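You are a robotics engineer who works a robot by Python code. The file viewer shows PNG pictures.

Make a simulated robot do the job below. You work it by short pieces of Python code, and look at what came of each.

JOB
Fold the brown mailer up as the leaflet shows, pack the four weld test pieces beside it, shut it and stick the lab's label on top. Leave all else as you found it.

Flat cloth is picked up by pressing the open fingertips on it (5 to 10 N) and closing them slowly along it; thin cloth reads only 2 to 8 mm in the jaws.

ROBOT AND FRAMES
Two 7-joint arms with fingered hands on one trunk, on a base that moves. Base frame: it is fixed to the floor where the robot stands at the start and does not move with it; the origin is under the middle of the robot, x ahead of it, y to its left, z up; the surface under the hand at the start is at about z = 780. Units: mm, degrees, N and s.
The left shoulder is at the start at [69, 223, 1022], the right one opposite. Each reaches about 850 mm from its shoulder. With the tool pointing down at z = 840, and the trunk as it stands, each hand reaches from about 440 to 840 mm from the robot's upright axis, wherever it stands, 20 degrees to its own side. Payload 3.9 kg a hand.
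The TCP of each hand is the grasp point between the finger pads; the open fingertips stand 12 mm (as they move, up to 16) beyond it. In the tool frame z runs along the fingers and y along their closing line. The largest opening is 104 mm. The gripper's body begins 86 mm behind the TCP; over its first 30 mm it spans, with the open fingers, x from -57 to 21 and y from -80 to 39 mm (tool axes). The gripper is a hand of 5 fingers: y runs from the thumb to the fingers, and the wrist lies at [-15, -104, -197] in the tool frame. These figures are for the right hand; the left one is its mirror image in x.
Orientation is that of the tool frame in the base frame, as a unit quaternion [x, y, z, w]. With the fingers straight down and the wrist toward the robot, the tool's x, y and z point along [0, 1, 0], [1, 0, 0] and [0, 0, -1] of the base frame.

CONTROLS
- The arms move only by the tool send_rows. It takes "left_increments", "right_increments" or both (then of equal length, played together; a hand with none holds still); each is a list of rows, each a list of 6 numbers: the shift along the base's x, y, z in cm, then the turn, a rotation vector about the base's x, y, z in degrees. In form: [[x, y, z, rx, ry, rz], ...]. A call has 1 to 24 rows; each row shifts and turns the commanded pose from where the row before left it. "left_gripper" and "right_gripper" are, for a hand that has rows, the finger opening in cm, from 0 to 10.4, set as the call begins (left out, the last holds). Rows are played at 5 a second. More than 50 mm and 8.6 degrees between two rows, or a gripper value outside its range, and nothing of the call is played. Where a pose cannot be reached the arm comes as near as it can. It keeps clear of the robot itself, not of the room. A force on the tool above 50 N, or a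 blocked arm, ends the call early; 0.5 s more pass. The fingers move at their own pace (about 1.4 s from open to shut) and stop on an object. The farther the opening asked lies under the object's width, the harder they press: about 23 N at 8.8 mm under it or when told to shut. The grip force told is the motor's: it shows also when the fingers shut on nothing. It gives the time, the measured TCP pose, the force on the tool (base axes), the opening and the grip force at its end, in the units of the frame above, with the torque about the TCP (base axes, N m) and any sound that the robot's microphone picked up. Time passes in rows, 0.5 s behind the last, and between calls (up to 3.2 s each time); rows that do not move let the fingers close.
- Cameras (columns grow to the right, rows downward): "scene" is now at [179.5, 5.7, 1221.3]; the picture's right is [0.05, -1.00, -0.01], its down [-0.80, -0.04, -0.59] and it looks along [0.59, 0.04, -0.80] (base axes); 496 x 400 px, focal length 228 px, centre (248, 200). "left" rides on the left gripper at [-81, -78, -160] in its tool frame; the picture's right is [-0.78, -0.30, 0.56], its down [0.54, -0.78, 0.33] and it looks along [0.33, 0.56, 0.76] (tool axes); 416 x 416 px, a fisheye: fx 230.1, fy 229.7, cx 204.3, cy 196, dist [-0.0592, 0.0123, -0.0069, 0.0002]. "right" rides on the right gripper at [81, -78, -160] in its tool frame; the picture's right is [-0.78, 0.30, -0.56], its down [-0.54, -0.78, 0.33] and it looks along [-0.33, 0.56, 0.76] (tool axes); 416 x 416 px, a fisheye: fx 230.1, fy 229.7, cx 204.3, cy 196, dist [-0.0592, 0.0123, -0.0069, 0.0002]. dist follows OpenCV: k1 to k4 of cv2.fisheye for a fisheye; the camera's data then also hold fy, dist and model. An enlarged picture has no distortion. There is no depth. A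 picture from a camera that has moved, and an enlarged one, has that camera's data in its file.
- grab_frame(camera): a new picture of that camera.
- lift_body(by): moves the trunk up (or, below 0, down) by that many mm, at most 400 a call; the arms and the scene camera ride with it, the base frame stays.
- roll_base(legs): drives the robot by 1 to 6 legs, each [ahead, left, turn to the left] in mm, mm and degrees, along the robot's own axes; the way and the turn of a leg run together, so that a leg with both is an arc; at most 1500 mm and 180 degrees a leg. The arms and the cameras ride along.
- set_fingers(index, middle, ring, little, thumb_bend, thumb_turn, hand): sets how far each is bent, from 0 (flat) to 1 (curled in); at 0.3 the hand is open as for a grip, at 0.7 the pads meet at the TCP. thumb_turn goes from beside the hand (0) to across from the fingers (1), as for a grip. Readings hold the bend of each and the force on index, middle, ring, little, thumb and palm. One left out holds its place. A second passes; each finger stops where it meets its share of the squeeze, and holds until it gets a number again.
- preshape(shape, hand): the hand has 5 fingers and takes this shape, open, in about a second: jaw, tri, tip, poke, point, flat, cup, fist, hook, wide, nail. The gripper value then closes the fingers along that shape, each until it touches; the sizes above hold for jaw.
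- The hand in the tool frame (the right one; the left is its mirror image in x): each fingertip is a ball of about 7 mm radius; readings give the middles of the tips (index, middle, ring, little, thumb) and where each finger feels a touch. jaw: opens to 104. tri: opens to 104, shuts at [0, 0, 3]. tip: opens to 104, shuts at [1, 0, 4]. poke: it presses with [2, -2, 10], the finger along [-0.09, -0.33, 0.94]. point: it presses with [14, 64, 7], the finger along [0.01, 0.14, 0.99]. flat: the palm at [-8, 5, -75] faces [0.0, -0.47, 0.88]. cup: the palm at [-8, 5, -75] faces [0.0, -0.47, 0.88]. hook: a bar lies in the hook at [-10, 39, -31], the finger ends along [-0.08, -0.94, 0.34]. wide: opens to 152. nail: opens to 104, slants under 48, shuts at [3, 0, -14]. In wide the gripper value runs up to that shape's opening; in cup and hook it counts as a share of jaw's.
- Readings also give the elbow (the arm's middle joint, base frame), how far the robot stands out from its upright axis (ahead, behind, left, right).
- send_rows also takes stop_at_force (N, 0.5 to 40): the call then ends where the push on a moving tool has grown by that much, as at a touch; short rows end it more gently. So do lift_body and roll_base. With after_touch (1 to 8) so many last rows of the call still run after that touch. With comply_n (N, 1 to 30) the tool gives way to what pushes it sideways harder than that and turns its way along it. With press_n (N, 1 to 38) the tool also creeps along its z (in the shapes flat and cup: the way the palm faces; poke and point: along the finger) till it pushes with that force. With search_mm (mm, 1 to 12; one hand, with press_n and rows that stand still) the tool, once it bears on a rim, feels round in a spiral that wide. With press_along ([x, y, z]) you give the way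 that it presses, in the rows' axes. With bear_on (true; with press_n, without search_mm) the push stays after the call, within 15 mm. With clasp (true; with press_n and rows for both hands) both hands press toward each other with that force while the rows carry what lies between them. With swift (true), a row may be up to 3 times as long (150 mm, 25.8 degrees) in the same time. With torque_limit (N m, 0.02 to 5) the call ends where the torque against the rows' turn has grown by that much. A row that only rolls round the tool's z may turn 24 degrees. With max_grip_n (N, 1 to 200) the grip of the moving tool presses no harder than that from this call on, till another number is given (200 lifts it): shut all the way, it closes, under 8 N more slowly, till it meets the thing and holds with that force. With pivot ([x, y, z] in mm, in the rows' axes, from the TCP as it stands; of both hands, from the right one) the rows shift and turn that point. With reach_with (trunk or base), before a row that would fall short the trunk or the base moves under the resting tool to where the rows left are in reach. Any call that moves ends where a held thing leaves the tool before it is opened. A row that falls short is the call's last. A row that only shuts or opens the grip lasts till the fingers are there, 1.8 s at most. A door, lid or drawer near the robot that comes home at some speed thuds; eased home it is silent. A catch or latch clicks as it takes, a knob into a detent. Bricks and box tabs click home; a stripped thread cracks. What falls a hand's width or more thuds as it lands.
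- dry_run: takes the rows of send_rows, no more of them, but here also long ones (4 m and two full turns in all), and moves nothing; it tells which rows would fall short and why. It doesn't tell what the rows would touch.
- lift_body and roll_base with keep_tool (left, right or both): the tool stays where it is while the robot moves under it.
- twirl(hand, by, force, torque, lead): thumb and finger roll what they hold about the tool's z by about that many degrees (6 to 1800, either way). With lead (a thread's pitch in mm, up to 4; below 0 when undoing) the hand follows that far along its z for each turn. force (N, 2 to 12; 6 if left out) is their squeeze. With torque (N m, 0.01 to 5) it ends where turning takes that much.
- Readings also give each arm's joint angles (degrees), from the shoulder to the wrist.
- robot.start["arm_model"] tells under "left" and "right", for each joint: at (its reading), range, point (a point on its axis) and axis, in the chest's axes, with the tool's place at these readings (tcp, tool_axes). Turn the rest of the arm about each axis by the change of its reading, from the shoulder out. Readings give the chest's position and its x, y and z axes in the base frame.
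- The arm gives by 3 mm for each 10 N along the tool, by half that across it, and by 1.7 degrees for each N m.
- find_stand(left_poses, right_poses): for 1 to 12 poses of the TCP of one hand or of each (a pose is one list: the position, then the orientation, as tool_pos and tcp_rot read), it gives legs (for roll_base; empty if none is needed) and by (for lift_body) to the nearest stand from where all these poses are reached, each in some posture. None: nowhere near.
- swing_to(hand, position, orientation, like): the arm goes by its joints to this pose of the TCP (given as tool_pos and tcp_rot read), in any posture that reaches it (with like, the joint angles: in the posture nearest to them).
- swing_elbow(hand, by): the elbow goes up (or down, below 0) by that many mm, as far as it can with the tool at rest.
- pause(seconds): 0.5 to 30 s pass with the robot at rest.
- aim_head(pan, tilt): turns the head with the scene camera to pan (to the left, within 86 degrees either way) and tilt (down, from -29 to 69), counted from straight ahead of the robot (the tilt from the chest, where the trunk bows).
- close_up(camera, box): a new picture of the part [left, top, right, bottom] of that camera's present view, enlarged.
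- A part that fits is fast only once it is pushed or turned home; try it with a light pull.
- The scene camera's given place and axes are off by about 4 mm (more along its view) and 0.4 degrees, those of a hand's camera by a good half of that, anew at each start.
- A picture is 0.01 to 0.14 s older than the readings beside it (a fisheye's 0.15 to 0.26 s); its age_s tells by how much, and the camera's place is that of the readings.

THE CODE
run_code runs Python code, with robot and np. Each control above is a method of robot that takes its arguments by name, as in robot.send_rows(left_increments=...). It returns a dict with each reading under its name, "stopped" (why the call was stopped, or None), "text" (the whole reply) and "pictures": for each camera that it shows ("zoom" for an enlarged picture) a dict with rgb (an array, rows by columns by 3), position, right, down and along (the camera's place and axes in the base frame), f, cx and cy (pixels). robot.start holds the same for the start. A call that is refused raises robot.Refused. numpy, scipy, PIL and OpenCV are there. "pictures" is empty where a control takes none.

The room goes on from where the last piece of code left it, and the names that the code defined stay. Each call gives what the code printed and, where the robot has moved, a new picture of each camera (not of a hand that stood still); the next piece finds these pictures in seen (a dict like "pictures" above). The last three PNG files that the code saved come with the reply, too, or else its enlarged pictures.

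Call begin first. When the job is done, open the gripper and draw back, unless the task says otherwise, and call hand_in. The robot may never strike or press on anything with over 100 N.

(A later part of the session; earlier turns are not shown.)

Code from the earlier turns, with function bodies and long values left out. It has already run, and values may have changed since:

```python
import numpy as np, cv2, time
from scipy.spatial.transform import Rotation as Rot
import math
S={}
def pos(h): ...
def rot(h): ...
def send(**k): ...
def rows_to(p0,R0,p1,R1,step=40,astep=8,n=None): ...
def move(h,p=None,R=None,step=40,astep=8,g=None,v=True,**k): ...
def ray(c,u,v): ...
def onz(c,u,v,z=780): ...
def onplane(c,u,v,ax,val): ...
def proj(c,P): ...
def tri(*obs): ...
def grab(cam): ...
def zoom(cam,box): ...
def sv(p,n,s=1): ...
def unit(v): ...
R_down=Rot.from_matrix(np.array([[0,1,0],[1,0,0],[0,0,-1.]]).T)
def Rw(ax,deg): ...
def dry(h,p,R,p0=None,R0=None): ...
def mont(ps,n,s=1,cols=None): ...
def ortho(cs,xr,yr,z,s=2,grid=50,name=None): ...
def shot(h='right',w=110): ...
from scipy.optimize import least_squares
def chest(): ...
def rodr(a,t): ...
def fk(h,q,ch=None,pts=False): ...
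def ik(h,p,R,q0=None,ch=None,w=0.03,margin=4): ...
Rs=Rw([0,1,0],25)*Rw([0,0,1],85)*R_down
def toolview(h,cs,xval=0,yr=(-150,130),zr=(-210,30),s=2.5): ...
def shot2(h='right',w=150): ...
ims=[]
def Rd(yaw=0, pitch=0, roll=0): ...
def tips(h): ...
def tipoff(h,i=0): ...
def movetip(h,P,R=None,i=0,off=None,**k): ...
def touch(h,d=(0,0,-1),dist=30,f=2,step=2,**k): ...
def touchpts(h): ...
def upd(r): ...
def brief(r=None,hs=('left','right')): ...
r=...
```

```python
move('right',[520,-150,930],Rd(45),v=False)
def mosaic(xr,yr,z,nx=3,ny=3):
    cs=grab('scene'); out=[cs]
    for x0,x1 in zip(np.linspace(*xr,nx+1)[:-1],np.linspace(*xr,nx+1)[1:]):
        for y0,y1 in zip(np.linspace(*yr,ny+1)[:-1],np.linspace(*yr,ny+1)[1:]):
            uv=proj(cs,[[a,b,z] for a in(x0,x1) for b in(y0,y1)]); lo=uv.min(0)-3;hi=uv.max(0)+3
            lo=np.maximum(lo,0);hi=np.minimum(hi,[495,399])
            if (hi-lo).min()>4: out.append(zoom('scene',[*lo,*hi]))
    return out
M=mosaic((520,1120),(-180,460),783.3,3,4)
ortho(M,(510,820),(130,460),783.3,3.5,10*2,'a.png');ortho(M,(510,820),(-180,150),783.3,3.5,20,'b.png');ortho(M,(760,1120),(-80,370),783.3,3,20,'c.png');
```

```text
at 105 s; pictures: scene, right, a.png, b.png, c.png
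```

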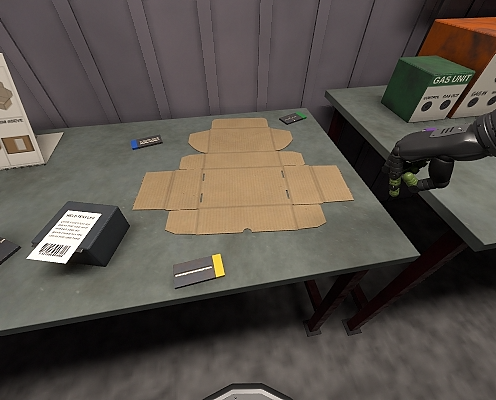

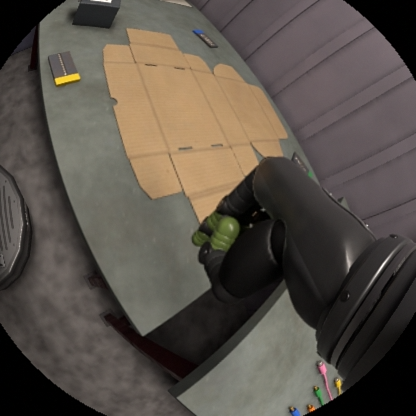

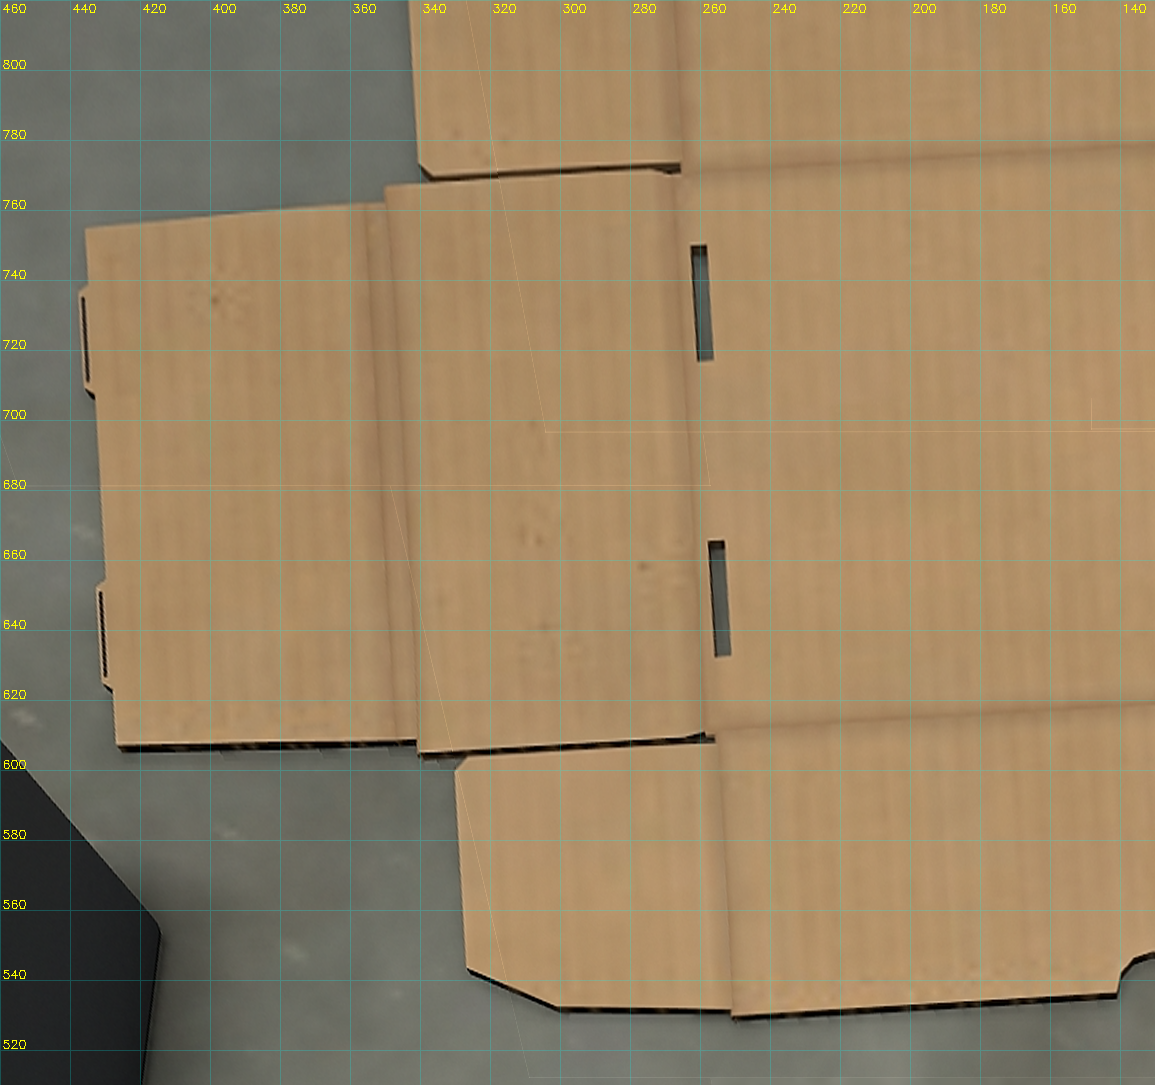

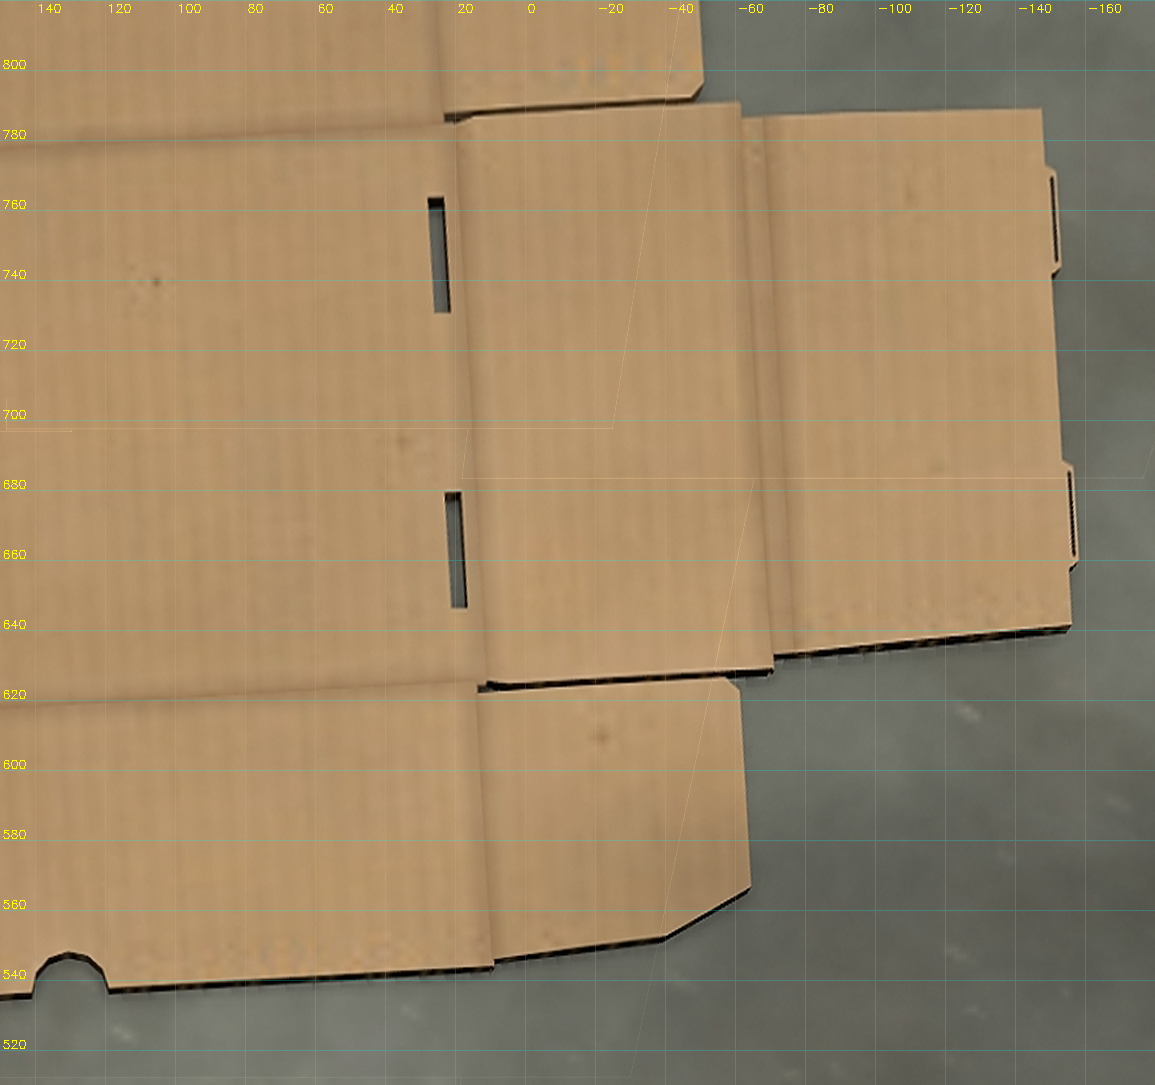

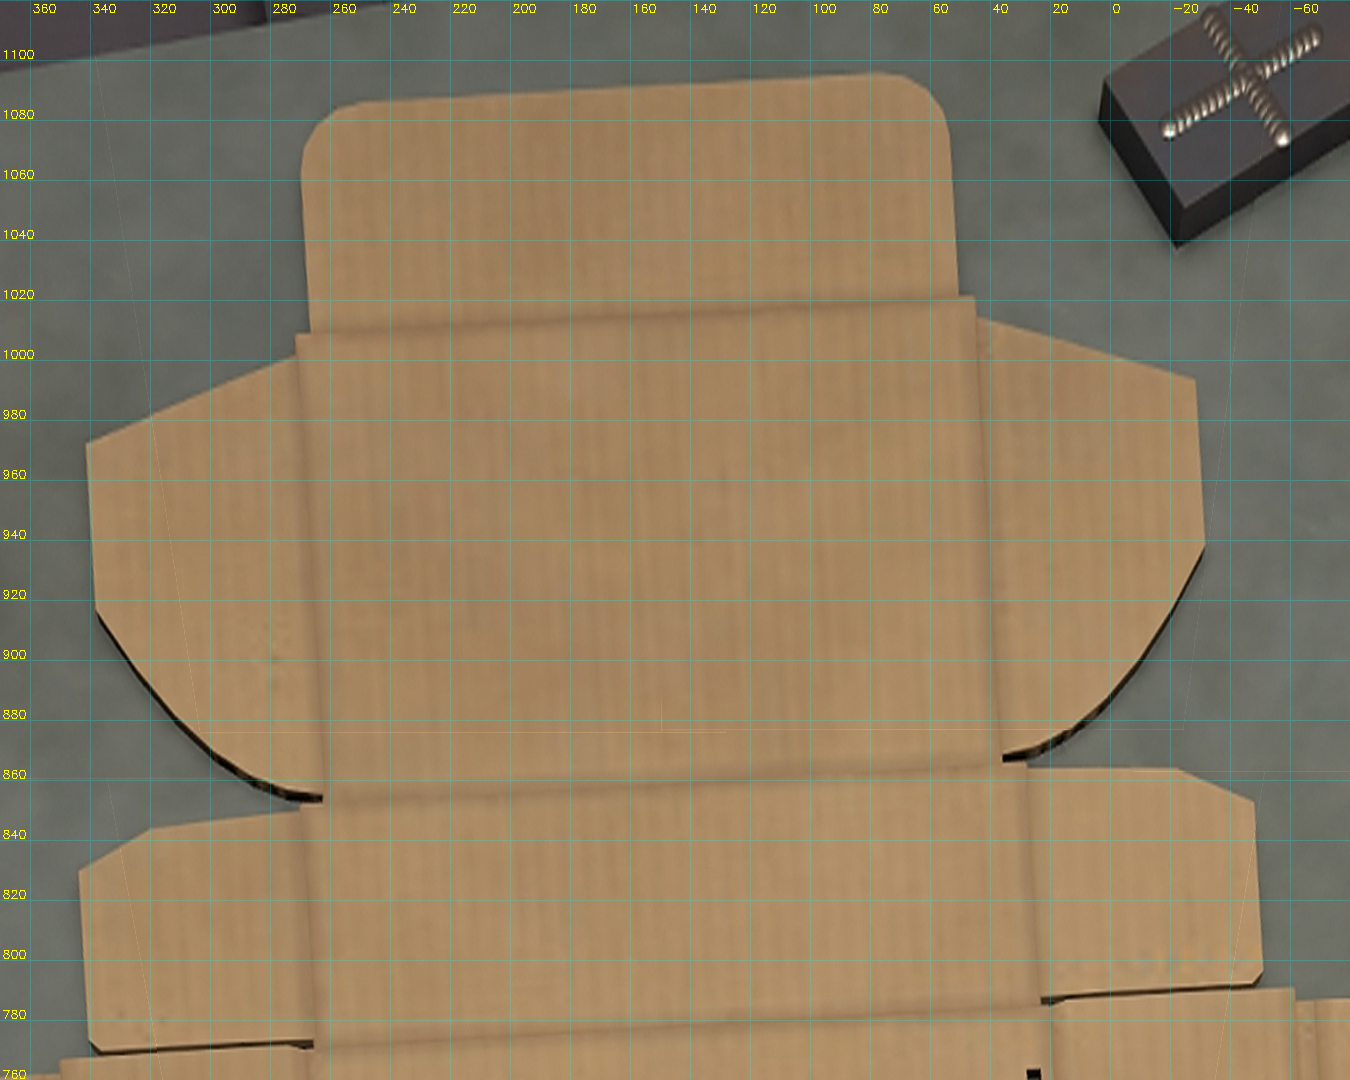

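```python
BOX=dict(x=698.0,y=138.7,yaw=3.3,z=783.3)
def Rb(): return Rw([0,0,1],BOX['yaw'])
def W(u,v=None,w=None):
    P=np.array(u,float) if v is None else np.array([u,v,w],float)
    return Rb().apply(P)+[BOX['x'],BOX['y'],BOX['z']]
def Bx(P): return Rb().inv().apply(np.array(P,float)-[BOX['x'],BOX['y'],BOX['z']])
def mir(poly): return [(a,-b) for a,b in poly]
PAN={'base':(None,None,None,[(-80,-124),(-80,124),(80,124),(80,-124)]),
 'F':('base',(-80,0),(0,1),[(-80,-121.3),(-161,-121.3),(-161,-11),(-151,0),(-161,11),(-161,121.3),(-80,121.3)]),
 'B':('base',(80,0),(0,-1),[(80,-121.3),(162,-121.3),(162,121.3),(80,121.3)]),
 'L':('B',(162,0),(0,-1),[(162,-113),(318,-113),(318,113),(162,113)]),
 'T':('L',(318,0),(0,-1),[(318,-108),(375,-108),(387,-103),(393,-90),(393,90),(387,103),(375,108),(318,108)])}
for s,n in((1,'l'),(-1,'r')):
    f=(lambda p:p) if s>0 else mir
    PAN['EF'+n]=('F',(0,s*121.3),(s,0),f([(-83,121.3),(-83,192),(-87,196),(-143,196),(-156,171),(-159.5,121.3)]))
    PAN['EB'+n]=('B',(0,s*121.3),(s,0),f([(83,121.3),(83,192),(87,196),(143,196),(156,171),(159.5,121.3)]))
    PAN['S'+n]=('base',(0,s*124),(s,0),f([(-81,124),(-81,206),(81,206),(81,124)]))
    PAN['R'+n]=('S'+n,(0,s*206),(s,0),f([(-77,206),(-77,212.5),(77,212.5),(77,206)]))
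    PAN['I'+n]=('R'+n,(0,s*212.5),(s,0),f([(-77,212.5),(-74,291.5),(-58,291.5),(-56,295),(-28,295),(-26,291.5),(26,291.5),(28,295),(56,295),(58,291.5),(74,291.5),(77,212.5)]))
    PAN['W'+n]=('L',(0,s*113),(s,0),f([(164,113),(167,131),(180,150),(201,168),(229,185),(285,185),(312,113)]))
ANG={k:0. for k in PAN}
def pT(k,A=None):
    A=A or ANG
    par,p,ax,_=PAN[k]
    if par is None: return np.eye(3),np.zeros(3)
    Rp,tp=pT(par,A); Ri=rodr(np.array([*ax,0.]),np.radians(A[k])); p=np.array([*p,-1.0])
    return Rp@Ri, tp+Rp@(p-Ri@p)
def PP(k,u,v,w=0,A=None):
    R_,t=pT(k,A); return W(R_@np.array([u,v,w],float)+t)
def overlay(c,A=None,s=2,keys=None):
    im=cv2.resize(np.array(c['rgb']).astype(np.uint8),None,fx=s,fy=s,interpolation=cv2.INTER_CUBIC)
    for k in (keys or PAN):
        poly=PAN[k][3]; pts=[]
        for a,b in zip(poly,poly[1:]+poly[:1]):
            for t in np.linspace(0,1,6): pts.append(PP(k,a[0]+(b[0]-a[0])*t,a[1]+(b[1]-a[1])*t,0,A))
        uv=(proj(c,pts)+0.5)*s-0.5
        if np.abs(uv).max()<1e4: cv2.polylines(im,[np.round(uv*16).astype(np.int32)],True,(0,255,255),1,cv2.LINE_AA,4)
    return im
def zbox(P,w,cam='scene'):
    c=grab(cam); u,v=proj(c,P)[0]; a=0.62 if cam=='scene' else .5
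    H,Wd=c['rgb'].shape[:2]
    u=np.clip(u,w*a,Wd-w*a); v=np.clip(v,w*.5,H-w*.5)
    return zoom(cam,[u-w*a,v-w*.5,u+w*a,v+w*.5])
mont([overlay(zbox(W(50,0,0),200)),overlay(zoom('right',[90,10,320,240]))],'a.png')
```

```text
at 105 s; pictures: a.png
```

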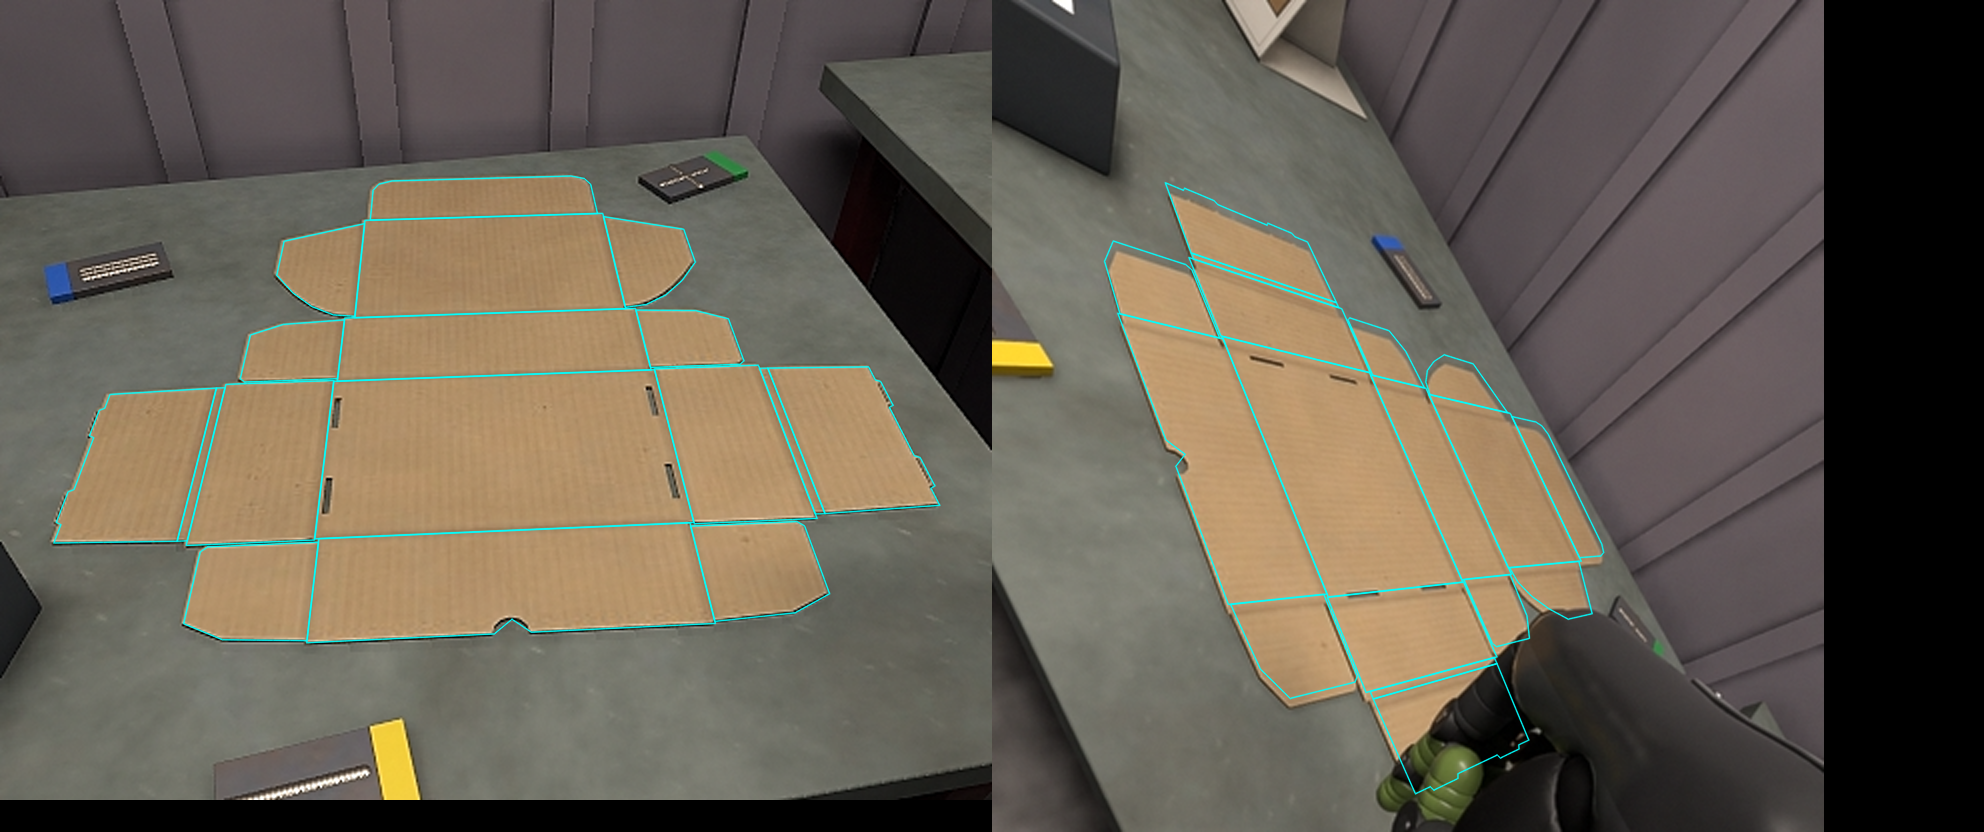

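```python
CAL=[]
def calshot(h):
    upd(robot.pause(seconds=0.5))
    c=grab(h); uv=proj(c,W(np.array([[0,0,0],[0,200,0],[0,-200,0],[250,0,0]])))
    for b in ([60,0,240,180],[180,0,360,180],[10,100,190,280],[226,100,406,280],[120,230,300,410]):
        z=zoom(h,b); CAL.append((h,z,pos(h),rot(h)))
upd(robot.preshape(shape='jaw',hand='right'))
for p,R in (([560,-60,920],Rd(45)),([600,0,900],Rd(0)),([700,30,900],Rd(85)),([640,60,930],Rd(30,-15))):
    move('right',p,R,v=False); calshot('right')
move('right',[500,-180,950],Rd(30))
for p,R in (([560,380,950],Rd(-45)),([600,290,920],Rd(0)),([700,260,900],Rd(-85)),([640,220,930],Rd(-30,-15))):
    move('left',p,R,v=False); calshot('left')
move('left',[520,480,980],Rd(-45))
for pan,tilt in ((0,35),(15,45),(-15,25)):
    upd(robot.aim_head(pan=pan,tilt=tilt))
    for z in mosaic((520,1120),(-180,460),783.3,2,2)[1:]: CAL.append(('scene',z,None,None))
upd(robot.aim_head(pan=0,tilt=35))
print(len(CAL))
```

```text
right pos [ 498.8 -179.1  948.3] tip [ 546.2 -144.4  945.6] F [-0.5, -0.8, 0.7] gap 99.4 ff [0.0, 0.0, 0.0, 0.0, 0.0, 0.1] J [89, 77, -50, 117, 93, -79, 11] touch None
left pos [519.1 481.7 978.6] tip [556.6 436.  976.1] F [-0.3, 0.2, -0.3] gap 103.5 ff [0.1, 0.0, 0.0, 0.0, 0.1, 0.1] J [101, 75, -60, 100, 106, -83, -17] touch None
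52
at 137 s; pictures: scene, right, left, 235_zoom.png, 236_zoom.png, 237_zoom.png
```

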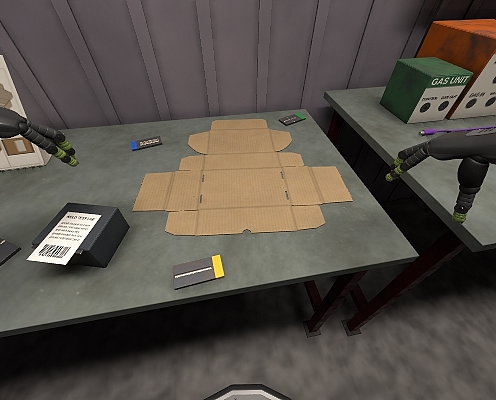

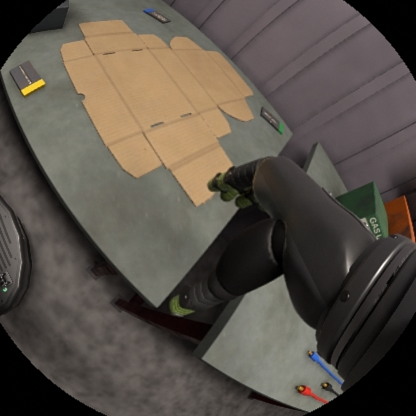

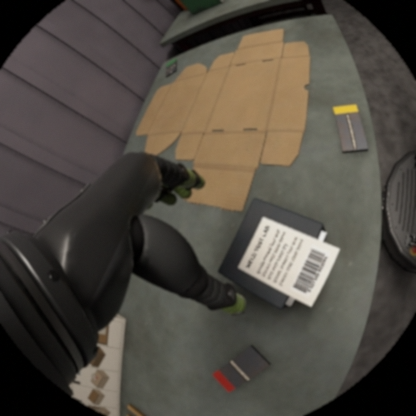

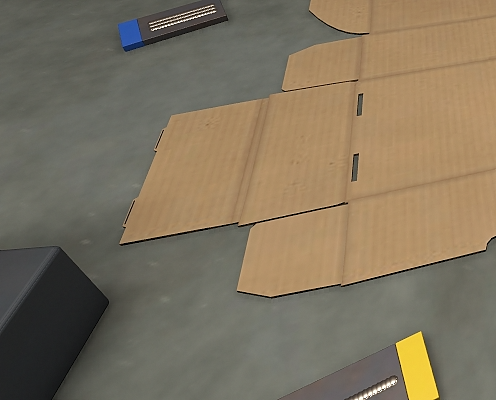

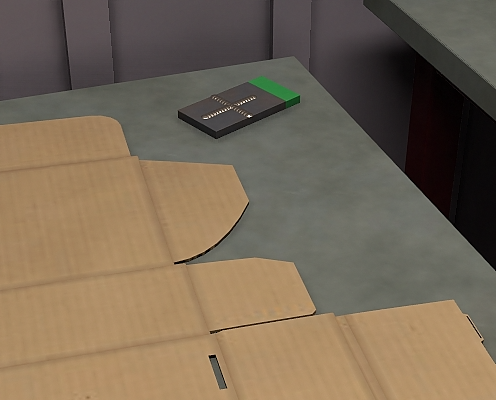

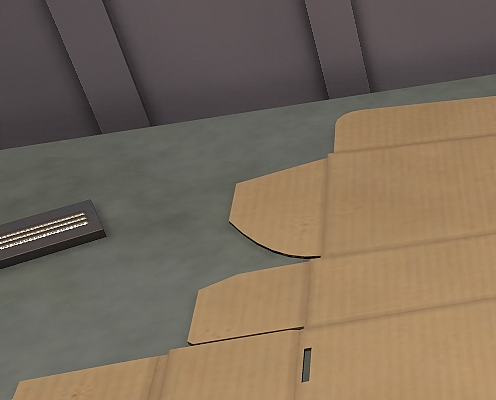

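```python
from scipy.ndimage import map_coordinates
COR={k:np.zeros(6) for k in('scene','left','right')}
def fix(c,cam,Rt=None,cor=None):
    cor=COR[cam] if cor is None else cor
    if cam=='scene': Fm=np.array([c['right'],c['down'],c['along']]).T
    else: Fm=(Rt or rot(cam)).as_matrix()
    dR=Rot.from_rotvec(Fm@np.radians(cor[3:])); o=dict(c)
    o['position']=np.array(c['position'])+Fm@cor[:3]
    for k in('right','down','along'): o[k]=dR.apply(c[k])
    return o
segs=[((-161,15),(-161,118),(-1,0)),((-159.5,125),(-156,168),(-1,0)),((-140,196),(-90,196),(0,1)),((-77,216),(-74,288),(-1,0)),((77,216),(74,288),(1,0)),((-23,291.5),(23,291.5),(0,1)),((90,196),(140,196),(0,1)),((232,185),(282,185),(0,1)),((325,108),(370,108),(0,1)),((393,0),(393,85),(1,0)),((287,180),(310,118),(.936,.35))]
EP=[];EN=[];EI=[]
for i,(a,b,n) in enumerate(segs):
    for s in(1,-1):
        for t in np.linspace(0,1,6):
            EP.append([a[0]+(b[0]-a[0])*t,s*(a[1]+(b[1]-a[1])*t),0]);EN.append([n[0],s*n[1],0]);EI.append(i)
EP=np.array(EP);EN=np.array(EN,float);EI=np.array(EI)
def find_edges(rng):
    obs=[]
    for cam,z,p,R in CAL:
        c=fix(z,cam,R); im=np.array(z['rgb']).astype(float); br=im[...,0]-im[...,2]; lum=im.mean(2)
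        ts=np.arange(-rng,rng+.01,.2); L=[]
        for j in range(len(EP)):
            P=W(EP[j]+np.outer(ts,EN[j]))
            if ((P-c['position'])@c['along']).min()<50: continue
            uv=proj(c,P)
            if uv.min()<3 or uv[:,0].max()>im.shape[1]-4 or uv[:,1].max()>im.shape[0]-4: continue
            b=map_coordinates(br,[uv[:,1],uv[:,0]],order=1); l=map_coordinates(lum,[uv[:,1],uv[:,0]],order=1)
            if b[:5].mean()<35 or abs(b[-3:].mean())>16 or l[-3:].mean()<55: continue
            th=(b[:5].mean()+b[-3:].mean())/2; k=np.argmax(b<th)
            L.append((j,uv[k-1]+(uv[k]-uv[k-1])*(b[k-1]-th)/(b[k-1]-b[k])))
        if L: obs.append((cam,z,R,np.array([a for a,_ in L]),np.array([b for _,b in L])))
    return obs
def resid(x,obs):
    out=[]; Rq=Rw([0,0,1],x[2]); cs={'scene':x[3:9],'left':x[9:15],'right':x[15:21]}; off=x[21:]
    for cam,z,R,J,UV in obs:
        c=fix(z,cam,R,cs[cam]); d=np.outer((UV[:,0]-c['cx'])/c['f'],c['right'])+np.outer((UV[:,1]-c['cy'])/c['f'],c['down'])+c['along']
        P=c['position']+d*((BOX['z']-c['position'][2])/d[:,2])[:,None]
        Q=Rq.inv().apply(P-[x[0],x[1],BOX['z']])
        w=np.minimum(1,np.abs(d[:,2])/np.linalg.norm(d,axis=1)*1.5)
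        out.append((((Q-EP[J])*EN[J]).sum(1)-off[EI[J]])*w)
    return np.r_[np.concatenate(out),x[3:21]*np.tile([.5,.5,.5,4,4,4],3),off*.5]
x=np.r_[BOX['x'],BOX['y'],BOX['yaw'],np.zeros(18),np.zeros(len(segs))]
for rng in(12,7):
    obs=find_edges(rng); s=least_squares(resid,x,args=(obs,),loss='soft_l1'); x=s.x
    BOX.update(x=x[0],y=x[1],yaw=x[2]); COR.update(scene=x[3:9],left=x[9:15],right=x[15:21])
    print(len(s.fun),np.median(np.abs(s.fun)).round(2),s.fun.std().round(2),BOX,{k:v.round(2) for k,v in COR.items()},x[21:].round(1))
```

```text
1604 0.31 1.17 {'x': np.float64(697.3792008863313), 'y': np.float64(134.13361969325513), 'yaw': np.float64(2.879526623890806), 'z': 783.3} {'scene': array([ 0.74, -1.53,  3.95, -0.15,  0.41,  0.36]), 'left': array([ 3.87,  3.87,  0.44,  0.19,  0.06, -0.11]), 'right': array([0.71, 2.98, 0.56, 0.01, 0.09, 0.04])} [-1.6 -1.9 -1.1 -1.2 -0.3 -1.3 -1.3 -1.4 -0.9 -3.7 -3.3]
1762 0.28 0.53 {'x': np.float64(697.470390881802), 'y': np.float64(133.7128160941519), 'yaw': np.float64(2.8809726565395057), 'z': 783.3} {'scene': array([ 1.26, -0.15,  3.94, -0.03,  0.4 ,  0.37]), 'left': array([ 3.92,  3.85,  0.55,  0.18,  0.05, -0.11]), 'right': array([ 0.93,  2.68,  0.39, -0.  ,  0.07,  0.03])} [-1.2 -1.8 -1.  -0.9 -0.4 -1.3 -1.1 -1.1 -0.8 -1.9 -2.2]
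at 137 s; pictures: none, as the robot has not moved
```

```python
def grab(cam): return fix(robot.grab_frame(camera=cam)['pictures'][cam],cam)
def zoom(cam,box): return fix(robot.close_up(camera=cam,box=[float(b) for b in box])['pictures']['zoom'],cam)
for k in PAN:
    par,p,ax,poly=PAN[k]; PAN[k]=(par,None if p is None else tuple(np.array(p)*.995),ax,[(a*.995,b*.995) for a,b in poly])
def RB(yaw=0,pitch=0,roll=0): return Rd(yaw+BOX['yaw'],pitch,roll)
def still(h,n=3,**k): return send(**{h+'_increments':[[0.]*6]*n},**k)
def fingers(h,**k): return upd(robot.set_fingers(hand=h,**k))
def shape(h,s,g=None):
    r=upd(robot.preshape(shape=s,hand=h))
    if g is not None: r=still(h,5,**{h+'_gripper':g})
    return r
shape('left','jaw',9.0)
move('left',W(5,55,60),RB(-90))
move('left',W(5,55,18),RB(-90),v=False)
r=touch('left',dist=15,f=3,step=1); brief(r,('left',))
r=still('left',8,press_n=14,bear_on=True); brief(r,('left',))
shape('right','nail',4.5); print(S['right_fingertips'])
fingers('right',index=1.0); print(S['right_fingertips'],S['right_bend'])
movetip('right',W(-185,-70,40),RB(10),i=4); print(tips('right')[4])
```

```text
left pos [702.8 186.9 845.5] tip [698.9 135.1 841. ] F [0.4, -0.2, 0.4] gap 90.1 ff [0.0, 0.0, 0.0, 0.0, 0.0, 0.0] J [97, 12, -68, 40, 103, -82, -62] touch None
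  | stopped in row 10 (left hand): the force on the tool changed by as much as was asked; the commanded pose now lies on the row's line, as far along as the tool got
left pos [699.1 188.5 794.9] tip [695.7 136.6 791. ] F [0.7, 1.0, 0.9] gap 89.5 ff [0.0, 1.1, 0.0, 0.0, 0.0, 0.0] J [92, 14, -70, 44, 104, -76, -63] touch [None, array([710. , 136.1, 783.6]), None, None, None]
left pos [698.9 188.3 794.4] tip [695.5 136.3 791.2] F [-2.0, 3.3, 15.2] gap 89.9 ff [0.0, 11.5, 0.0, 0.0, 3.4, 0.1] J [92, 14, -70, 43, 104, -76, -64] touch [None, array([710.6, 135.4, 783.8]), None, None, array([693.3, 245.3, 783.4])]
[[0.9, 28.9, -14.0], [-8.3, -4.0, -47.3], [-25.4, -7.6, -56.6], [-35.9, -7.4, -61.3], [0.3, -30.4, -16.0]]
[[5.9, 1.3, -28.1], [-8.3, -4.0, -47.3], [-25.4, -7.6, -56.6], [-35.9, -7.4, -61.3], [0.3, -30.4, -16.0]] [0.82, 0.93, 0.95, 0.96, 0.4, 1.0]
right pos [549.   58.6 807.1] tip [542.5  63.5 865.6] F [0.3, 0.1, -0.1] gap 34.9 ff [0.0, 0.0, 0.0, 0.0, 0.0, 0.1] J [82, 34, -70, 118, 45, -88, 63] touch None
[519.30864592  52.16236228 823.13840122]
at 156 s; pictures: scene, right, left
```

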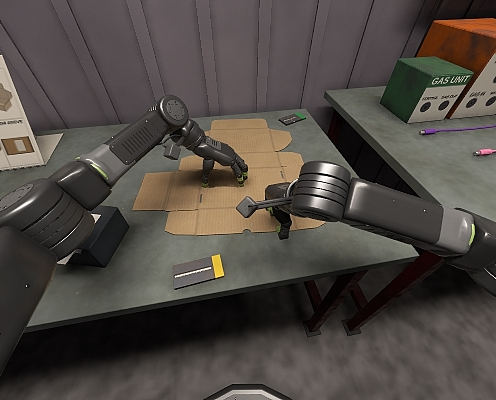

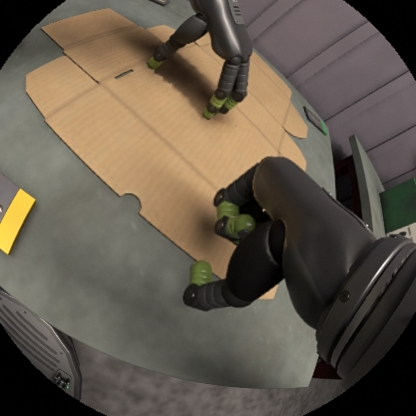

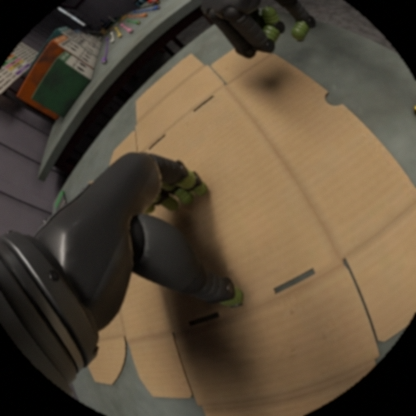

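```python
fingers('right',index=1.0); print(S['right_fingertips'],S['right_bend'])
movetip('right',W(-174,-70,14),RB(10),i=4,v=False)
r=touch('right',dist=15,f=2,step=1); brief(r,('right',)); print(Bx(tips('right')[4]).round(1),S.get('right_touch'))
def ztip(h,i,w=70,cam=None):
    cam=cam or h
    return zbox(tips(h)[i],w,cam)
mont([ztip('right',4),ztip('right',4,50,'left')],'a.png',1.6)
```

```text
[[6.3, -5.3, -58.5], [-8.3, -4.0, -47.3], [-25.4, -7.6, -56.6], [-35.9, -7.4, -61.3], [0.3, -30.4, -16.0]] [1.0, 0.93, 0.95, 0.96, 0.4, 1.0]
  | stopped in row 12 (right hand): the force on the tool changed by as much as was asked; the commanded pose now lies on the row's line, as far along as the tool got
right pos [554.9  62.3 773.9] tip [548.5  67.1 832.4] F [-0.5, -0.4, 0.1] gap 34.9 ff [0.0, 0.0, 0.0, 0.0, 0.0, 0.0] J [79, 34, -74, 115, 42, -84, 63] touch None
[-175.9  -69.4    6.7] None
at 161 s; pictures: scene, right, left, a.png
```

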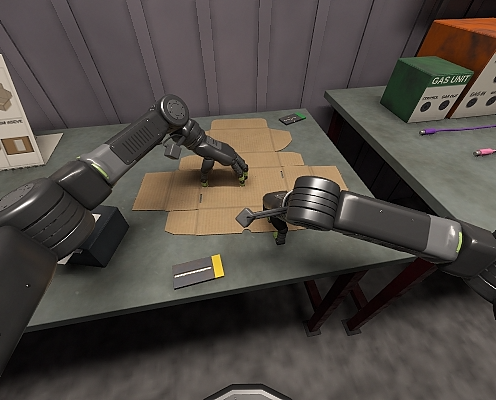

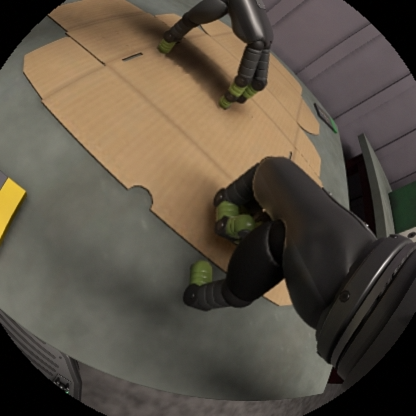

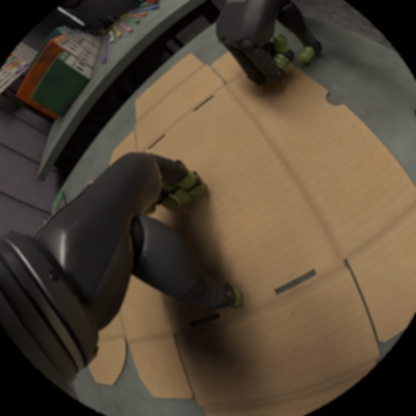

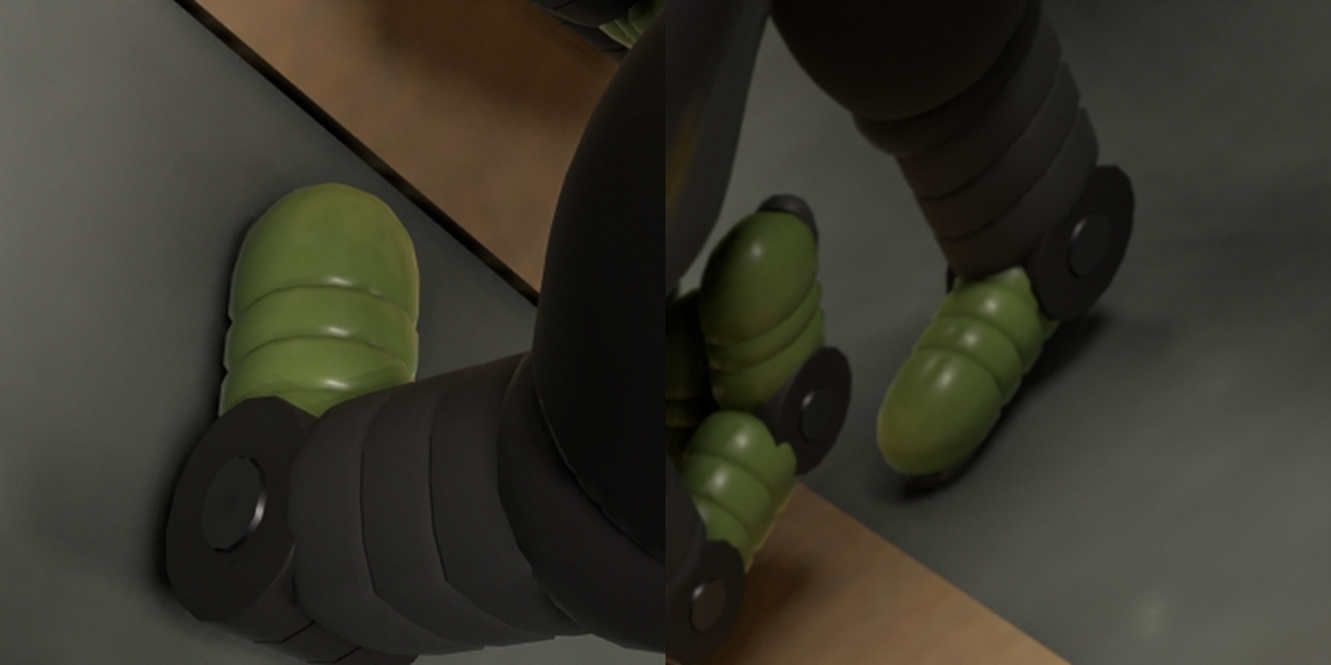

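```python
def shift(h,d,n=1,**k):
    d=np.array(d,float)/10/n
    return send(**{h+'_increments':[[float(x) for x in np.r_[d,0,0,0]]]*n},**k)
def shiftB(h,d,n=1,**k): return shift(h,Rb().apply(d),n,**k)
def st(h,i):
    t=S.get(h+'_touch'); t=t[i] if t else None
    print('tip',Bx(tips(h)[i]).round(1),'F',Rb().inv().apply(S[h+'_force']).round(1),'ff',S[h+'_finger forces'],'touch rel',None if t is None else Rb().inv().apply(rot(h).apply(np.array(t)-tipoff(h,i))).round(1))
still('right',5,press_n=3); st('right',4)
for k in range(6):
    shiftB('right',[2.5,0,0],2,press_n=3); st('right',4)
mont([ztip('right',4),ztip('right',4,50,'left')],'a.png',1.6)
```

```text
tip [-176.3  -68.8    6.1] F [-0.5  0.3  2.1] ff [0.0, 0.0, 0.0, 0.1, 2.2, 0.1] touch rel [ 6.  -2.2 -8.6]
tip [-173.3  -68.4    5.7] F [-0.8  0.   2. ] ff [0.1, 0.0, 0.0, 0.1, 2.5, 0.1] touch rel [ 5.7 -1.6 -8.8]
tip [-173.4  -69.3    6.2] F [-0.3  0.6  1.7] ff [0.0, 0.0, 0.1, 0.1, 2.3, 0.0] touch rel [ 5.6 -1.  -9.2]
tip [-168.6  -67.7    6.5] F [-0.8 -0.2  1.6] ff [0.0, 0.1, 0.0, 0.1, 2.6, 0.0] touch rel [ 5.4 -1.6 -8.7]
tip [-166.8  -67.9    6.1] F [-1.3 -0.7  4.9] ff [0.1, 0.1, 0.0, 0.1, 4.2, 0.0] touch rel [ 6.5 -1.6 -9.3]
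tip [-166.7  -68.3    4.5] F [-3.  -0.8  3.8] ff [0.0, 0.0, 0.1, 0.1, 5.6, 0.0] touch rel [ 5.5 -1.7 -6.9]
tip [-165.9  -68.1    5.4] F [-6.2 -0.9  5.1] ff [0.0, 0.0, 0.0, 0.1, 8.6, 0.0] touch rel [ 5.3 -2.8 -9.3]
at 167 s; pictures: scene, right, a.png
```

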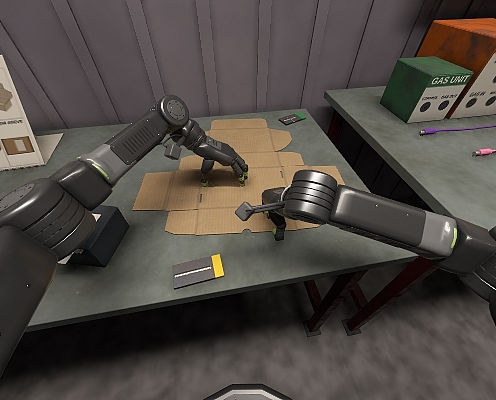

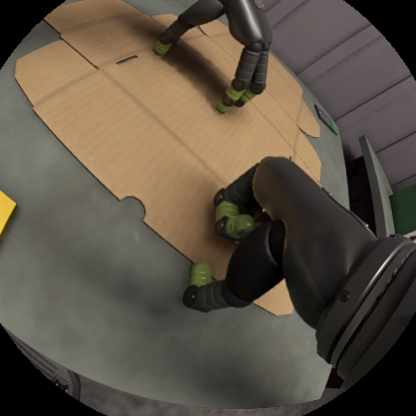

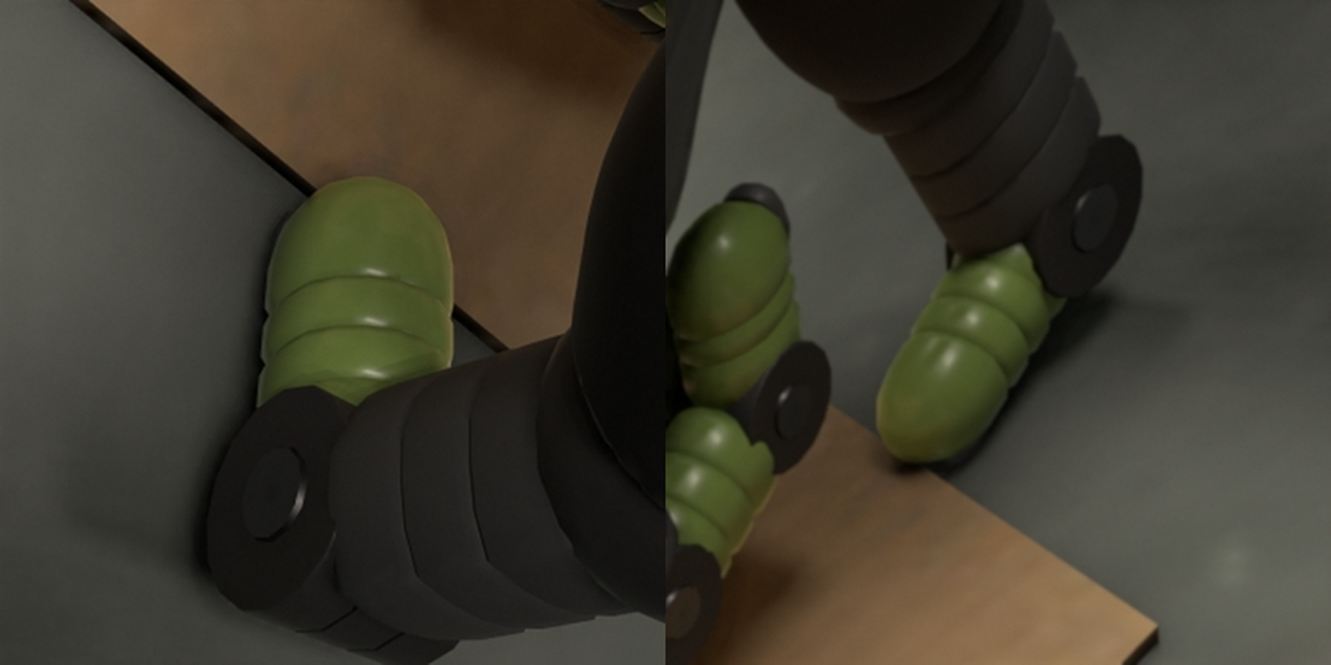

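```python
for k in range(4):
    shiftB('right',[0.5,0,3],3); st('right',4)
mont([ztip('right',4),ztip('right',4,50,'left')],'a.png',1.6)
```

```text
tip [-165.3  -67.7    5.5] F [-3.5 -0.9  0.3] ff [0.0, 0.0, 0.0, 0.1, 5.6, 0.0] touch rel [ 5.9 -2.2 -9. ]
tip [-163.1  -67.     9.2] F [-3.8 -1.3 -1. ] ff [0.0, 0.1, 0.1, 0.0, 3.7, 0.1] touch rel [ 4.9 -2.3 -8.9]
tip [-163.8  -66.6   10.9] F [-5.1 -1.  -1.3] ff [0.1, 0.1, 0.0, 0.1, 4.7, 0.0] touch rel [ 5.6 -3.4 -8.5]
tip [-162.4  -66.8   13.4] F [-3.  -0.8 -1.2] ff [0.0, 0.1, 0.0, 0.0, 3.5, 0.0] touch rel [ 4.5 -4.1 -8.2]
at 170 s; pictures: scene, right, a.png
```

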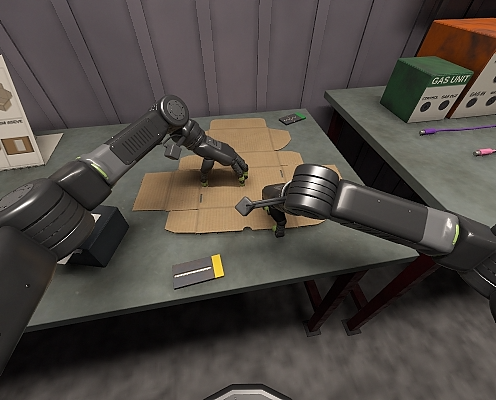

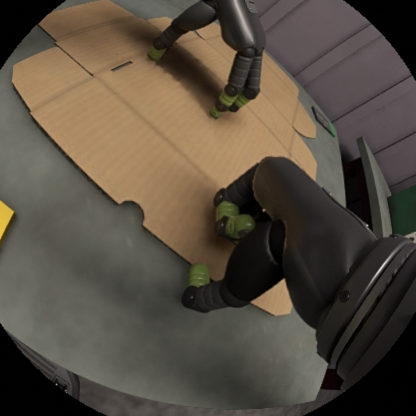

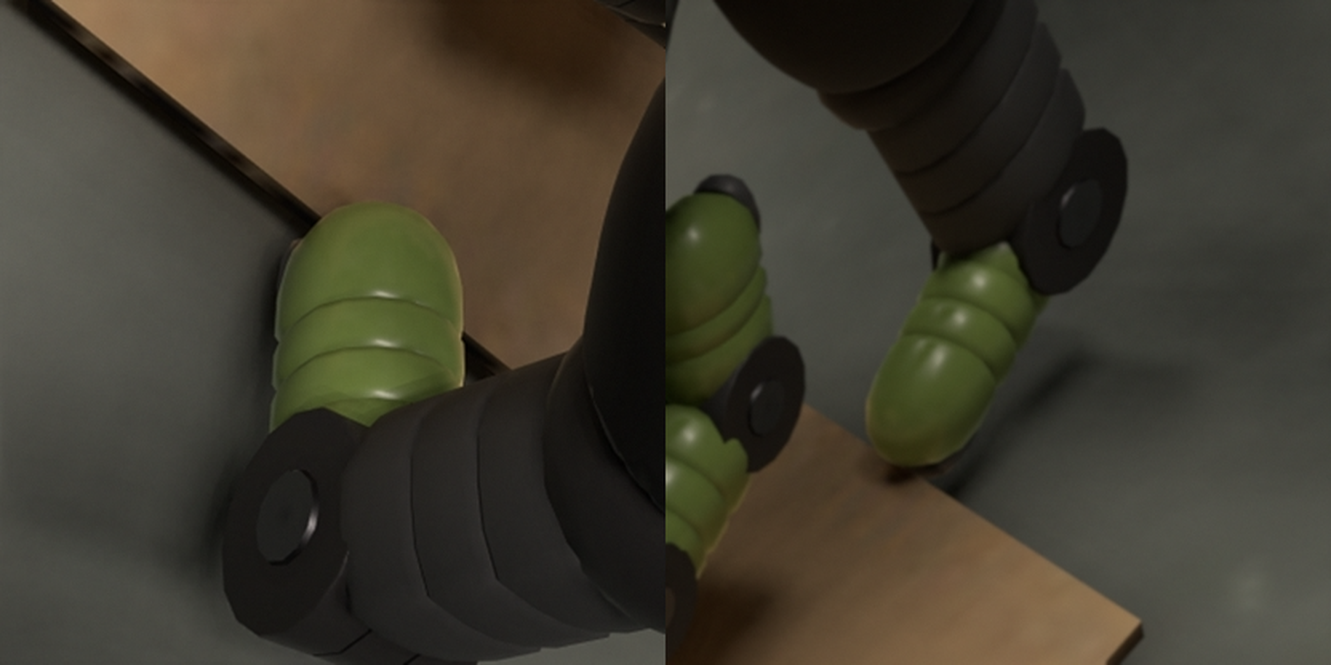

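```python
def arc_rows(c,r0,a0,r1,a1,n,dirv):
    # planar arc in box frame; dirv = outward flat direction of the panel
    dirv=np.array(dirv,float); pts=[(r0+(r1-r0)*t)*(np.cos(np.radians(a0+(a1-a0)*t))*dirv+np.sin(np.radians(a0+(a1-a0)*t))*np.array([0,0,1.])) for t in np.linspace(0,1,n+1)]
    return [[float(x) for x in np.r_[Rb().apply(b-a)/10,0,0,0]] for a,b in zip(pts,pts[1:])]
a=4.5
for k in range(5):
    send(right_increments=arc_rows(None,78.5,a,78.2,a+8,4,(-1,0,0))); a+=8; st('right',4)
mont([ztip('right',4),ztip('right',4,50,'left')],'a.png',1.6)
```

```text
tip [-156.9  -67.2   25.9] F [-0.8  0.9  0.4] ff [0.0, 0.0, 0.1, 0.0, 0.0, 0.0] touch rel None
tip [-154.8  -66.6   36.6] F [-0.8 -0.4  0.3] ff [0.1, 0.0, 0.0, 0.0, 0.0, 0.1] touch rel None
tip [-147.7  -66.6   47.2] F [-0.3  0.   0.2] ff [0.0, 0.1, 0.0, 0.0, 0.1, 0.1] touch rel None
tip [-143.5  -67.6   55.1] F [ 0.   0.4 -0.5] ff [0.0, 0.0, 0.0, 0.0, 0.0, 0.1] touch rel None
tip [-136.9  -66.4   62.4] F [ 0.7  0.3 -0.5] ff [0.0, 0.0, 0.0, 0.0, 0.0, 0.1] touch rel None
at 176 s; pictures: scene, right, a.png
```

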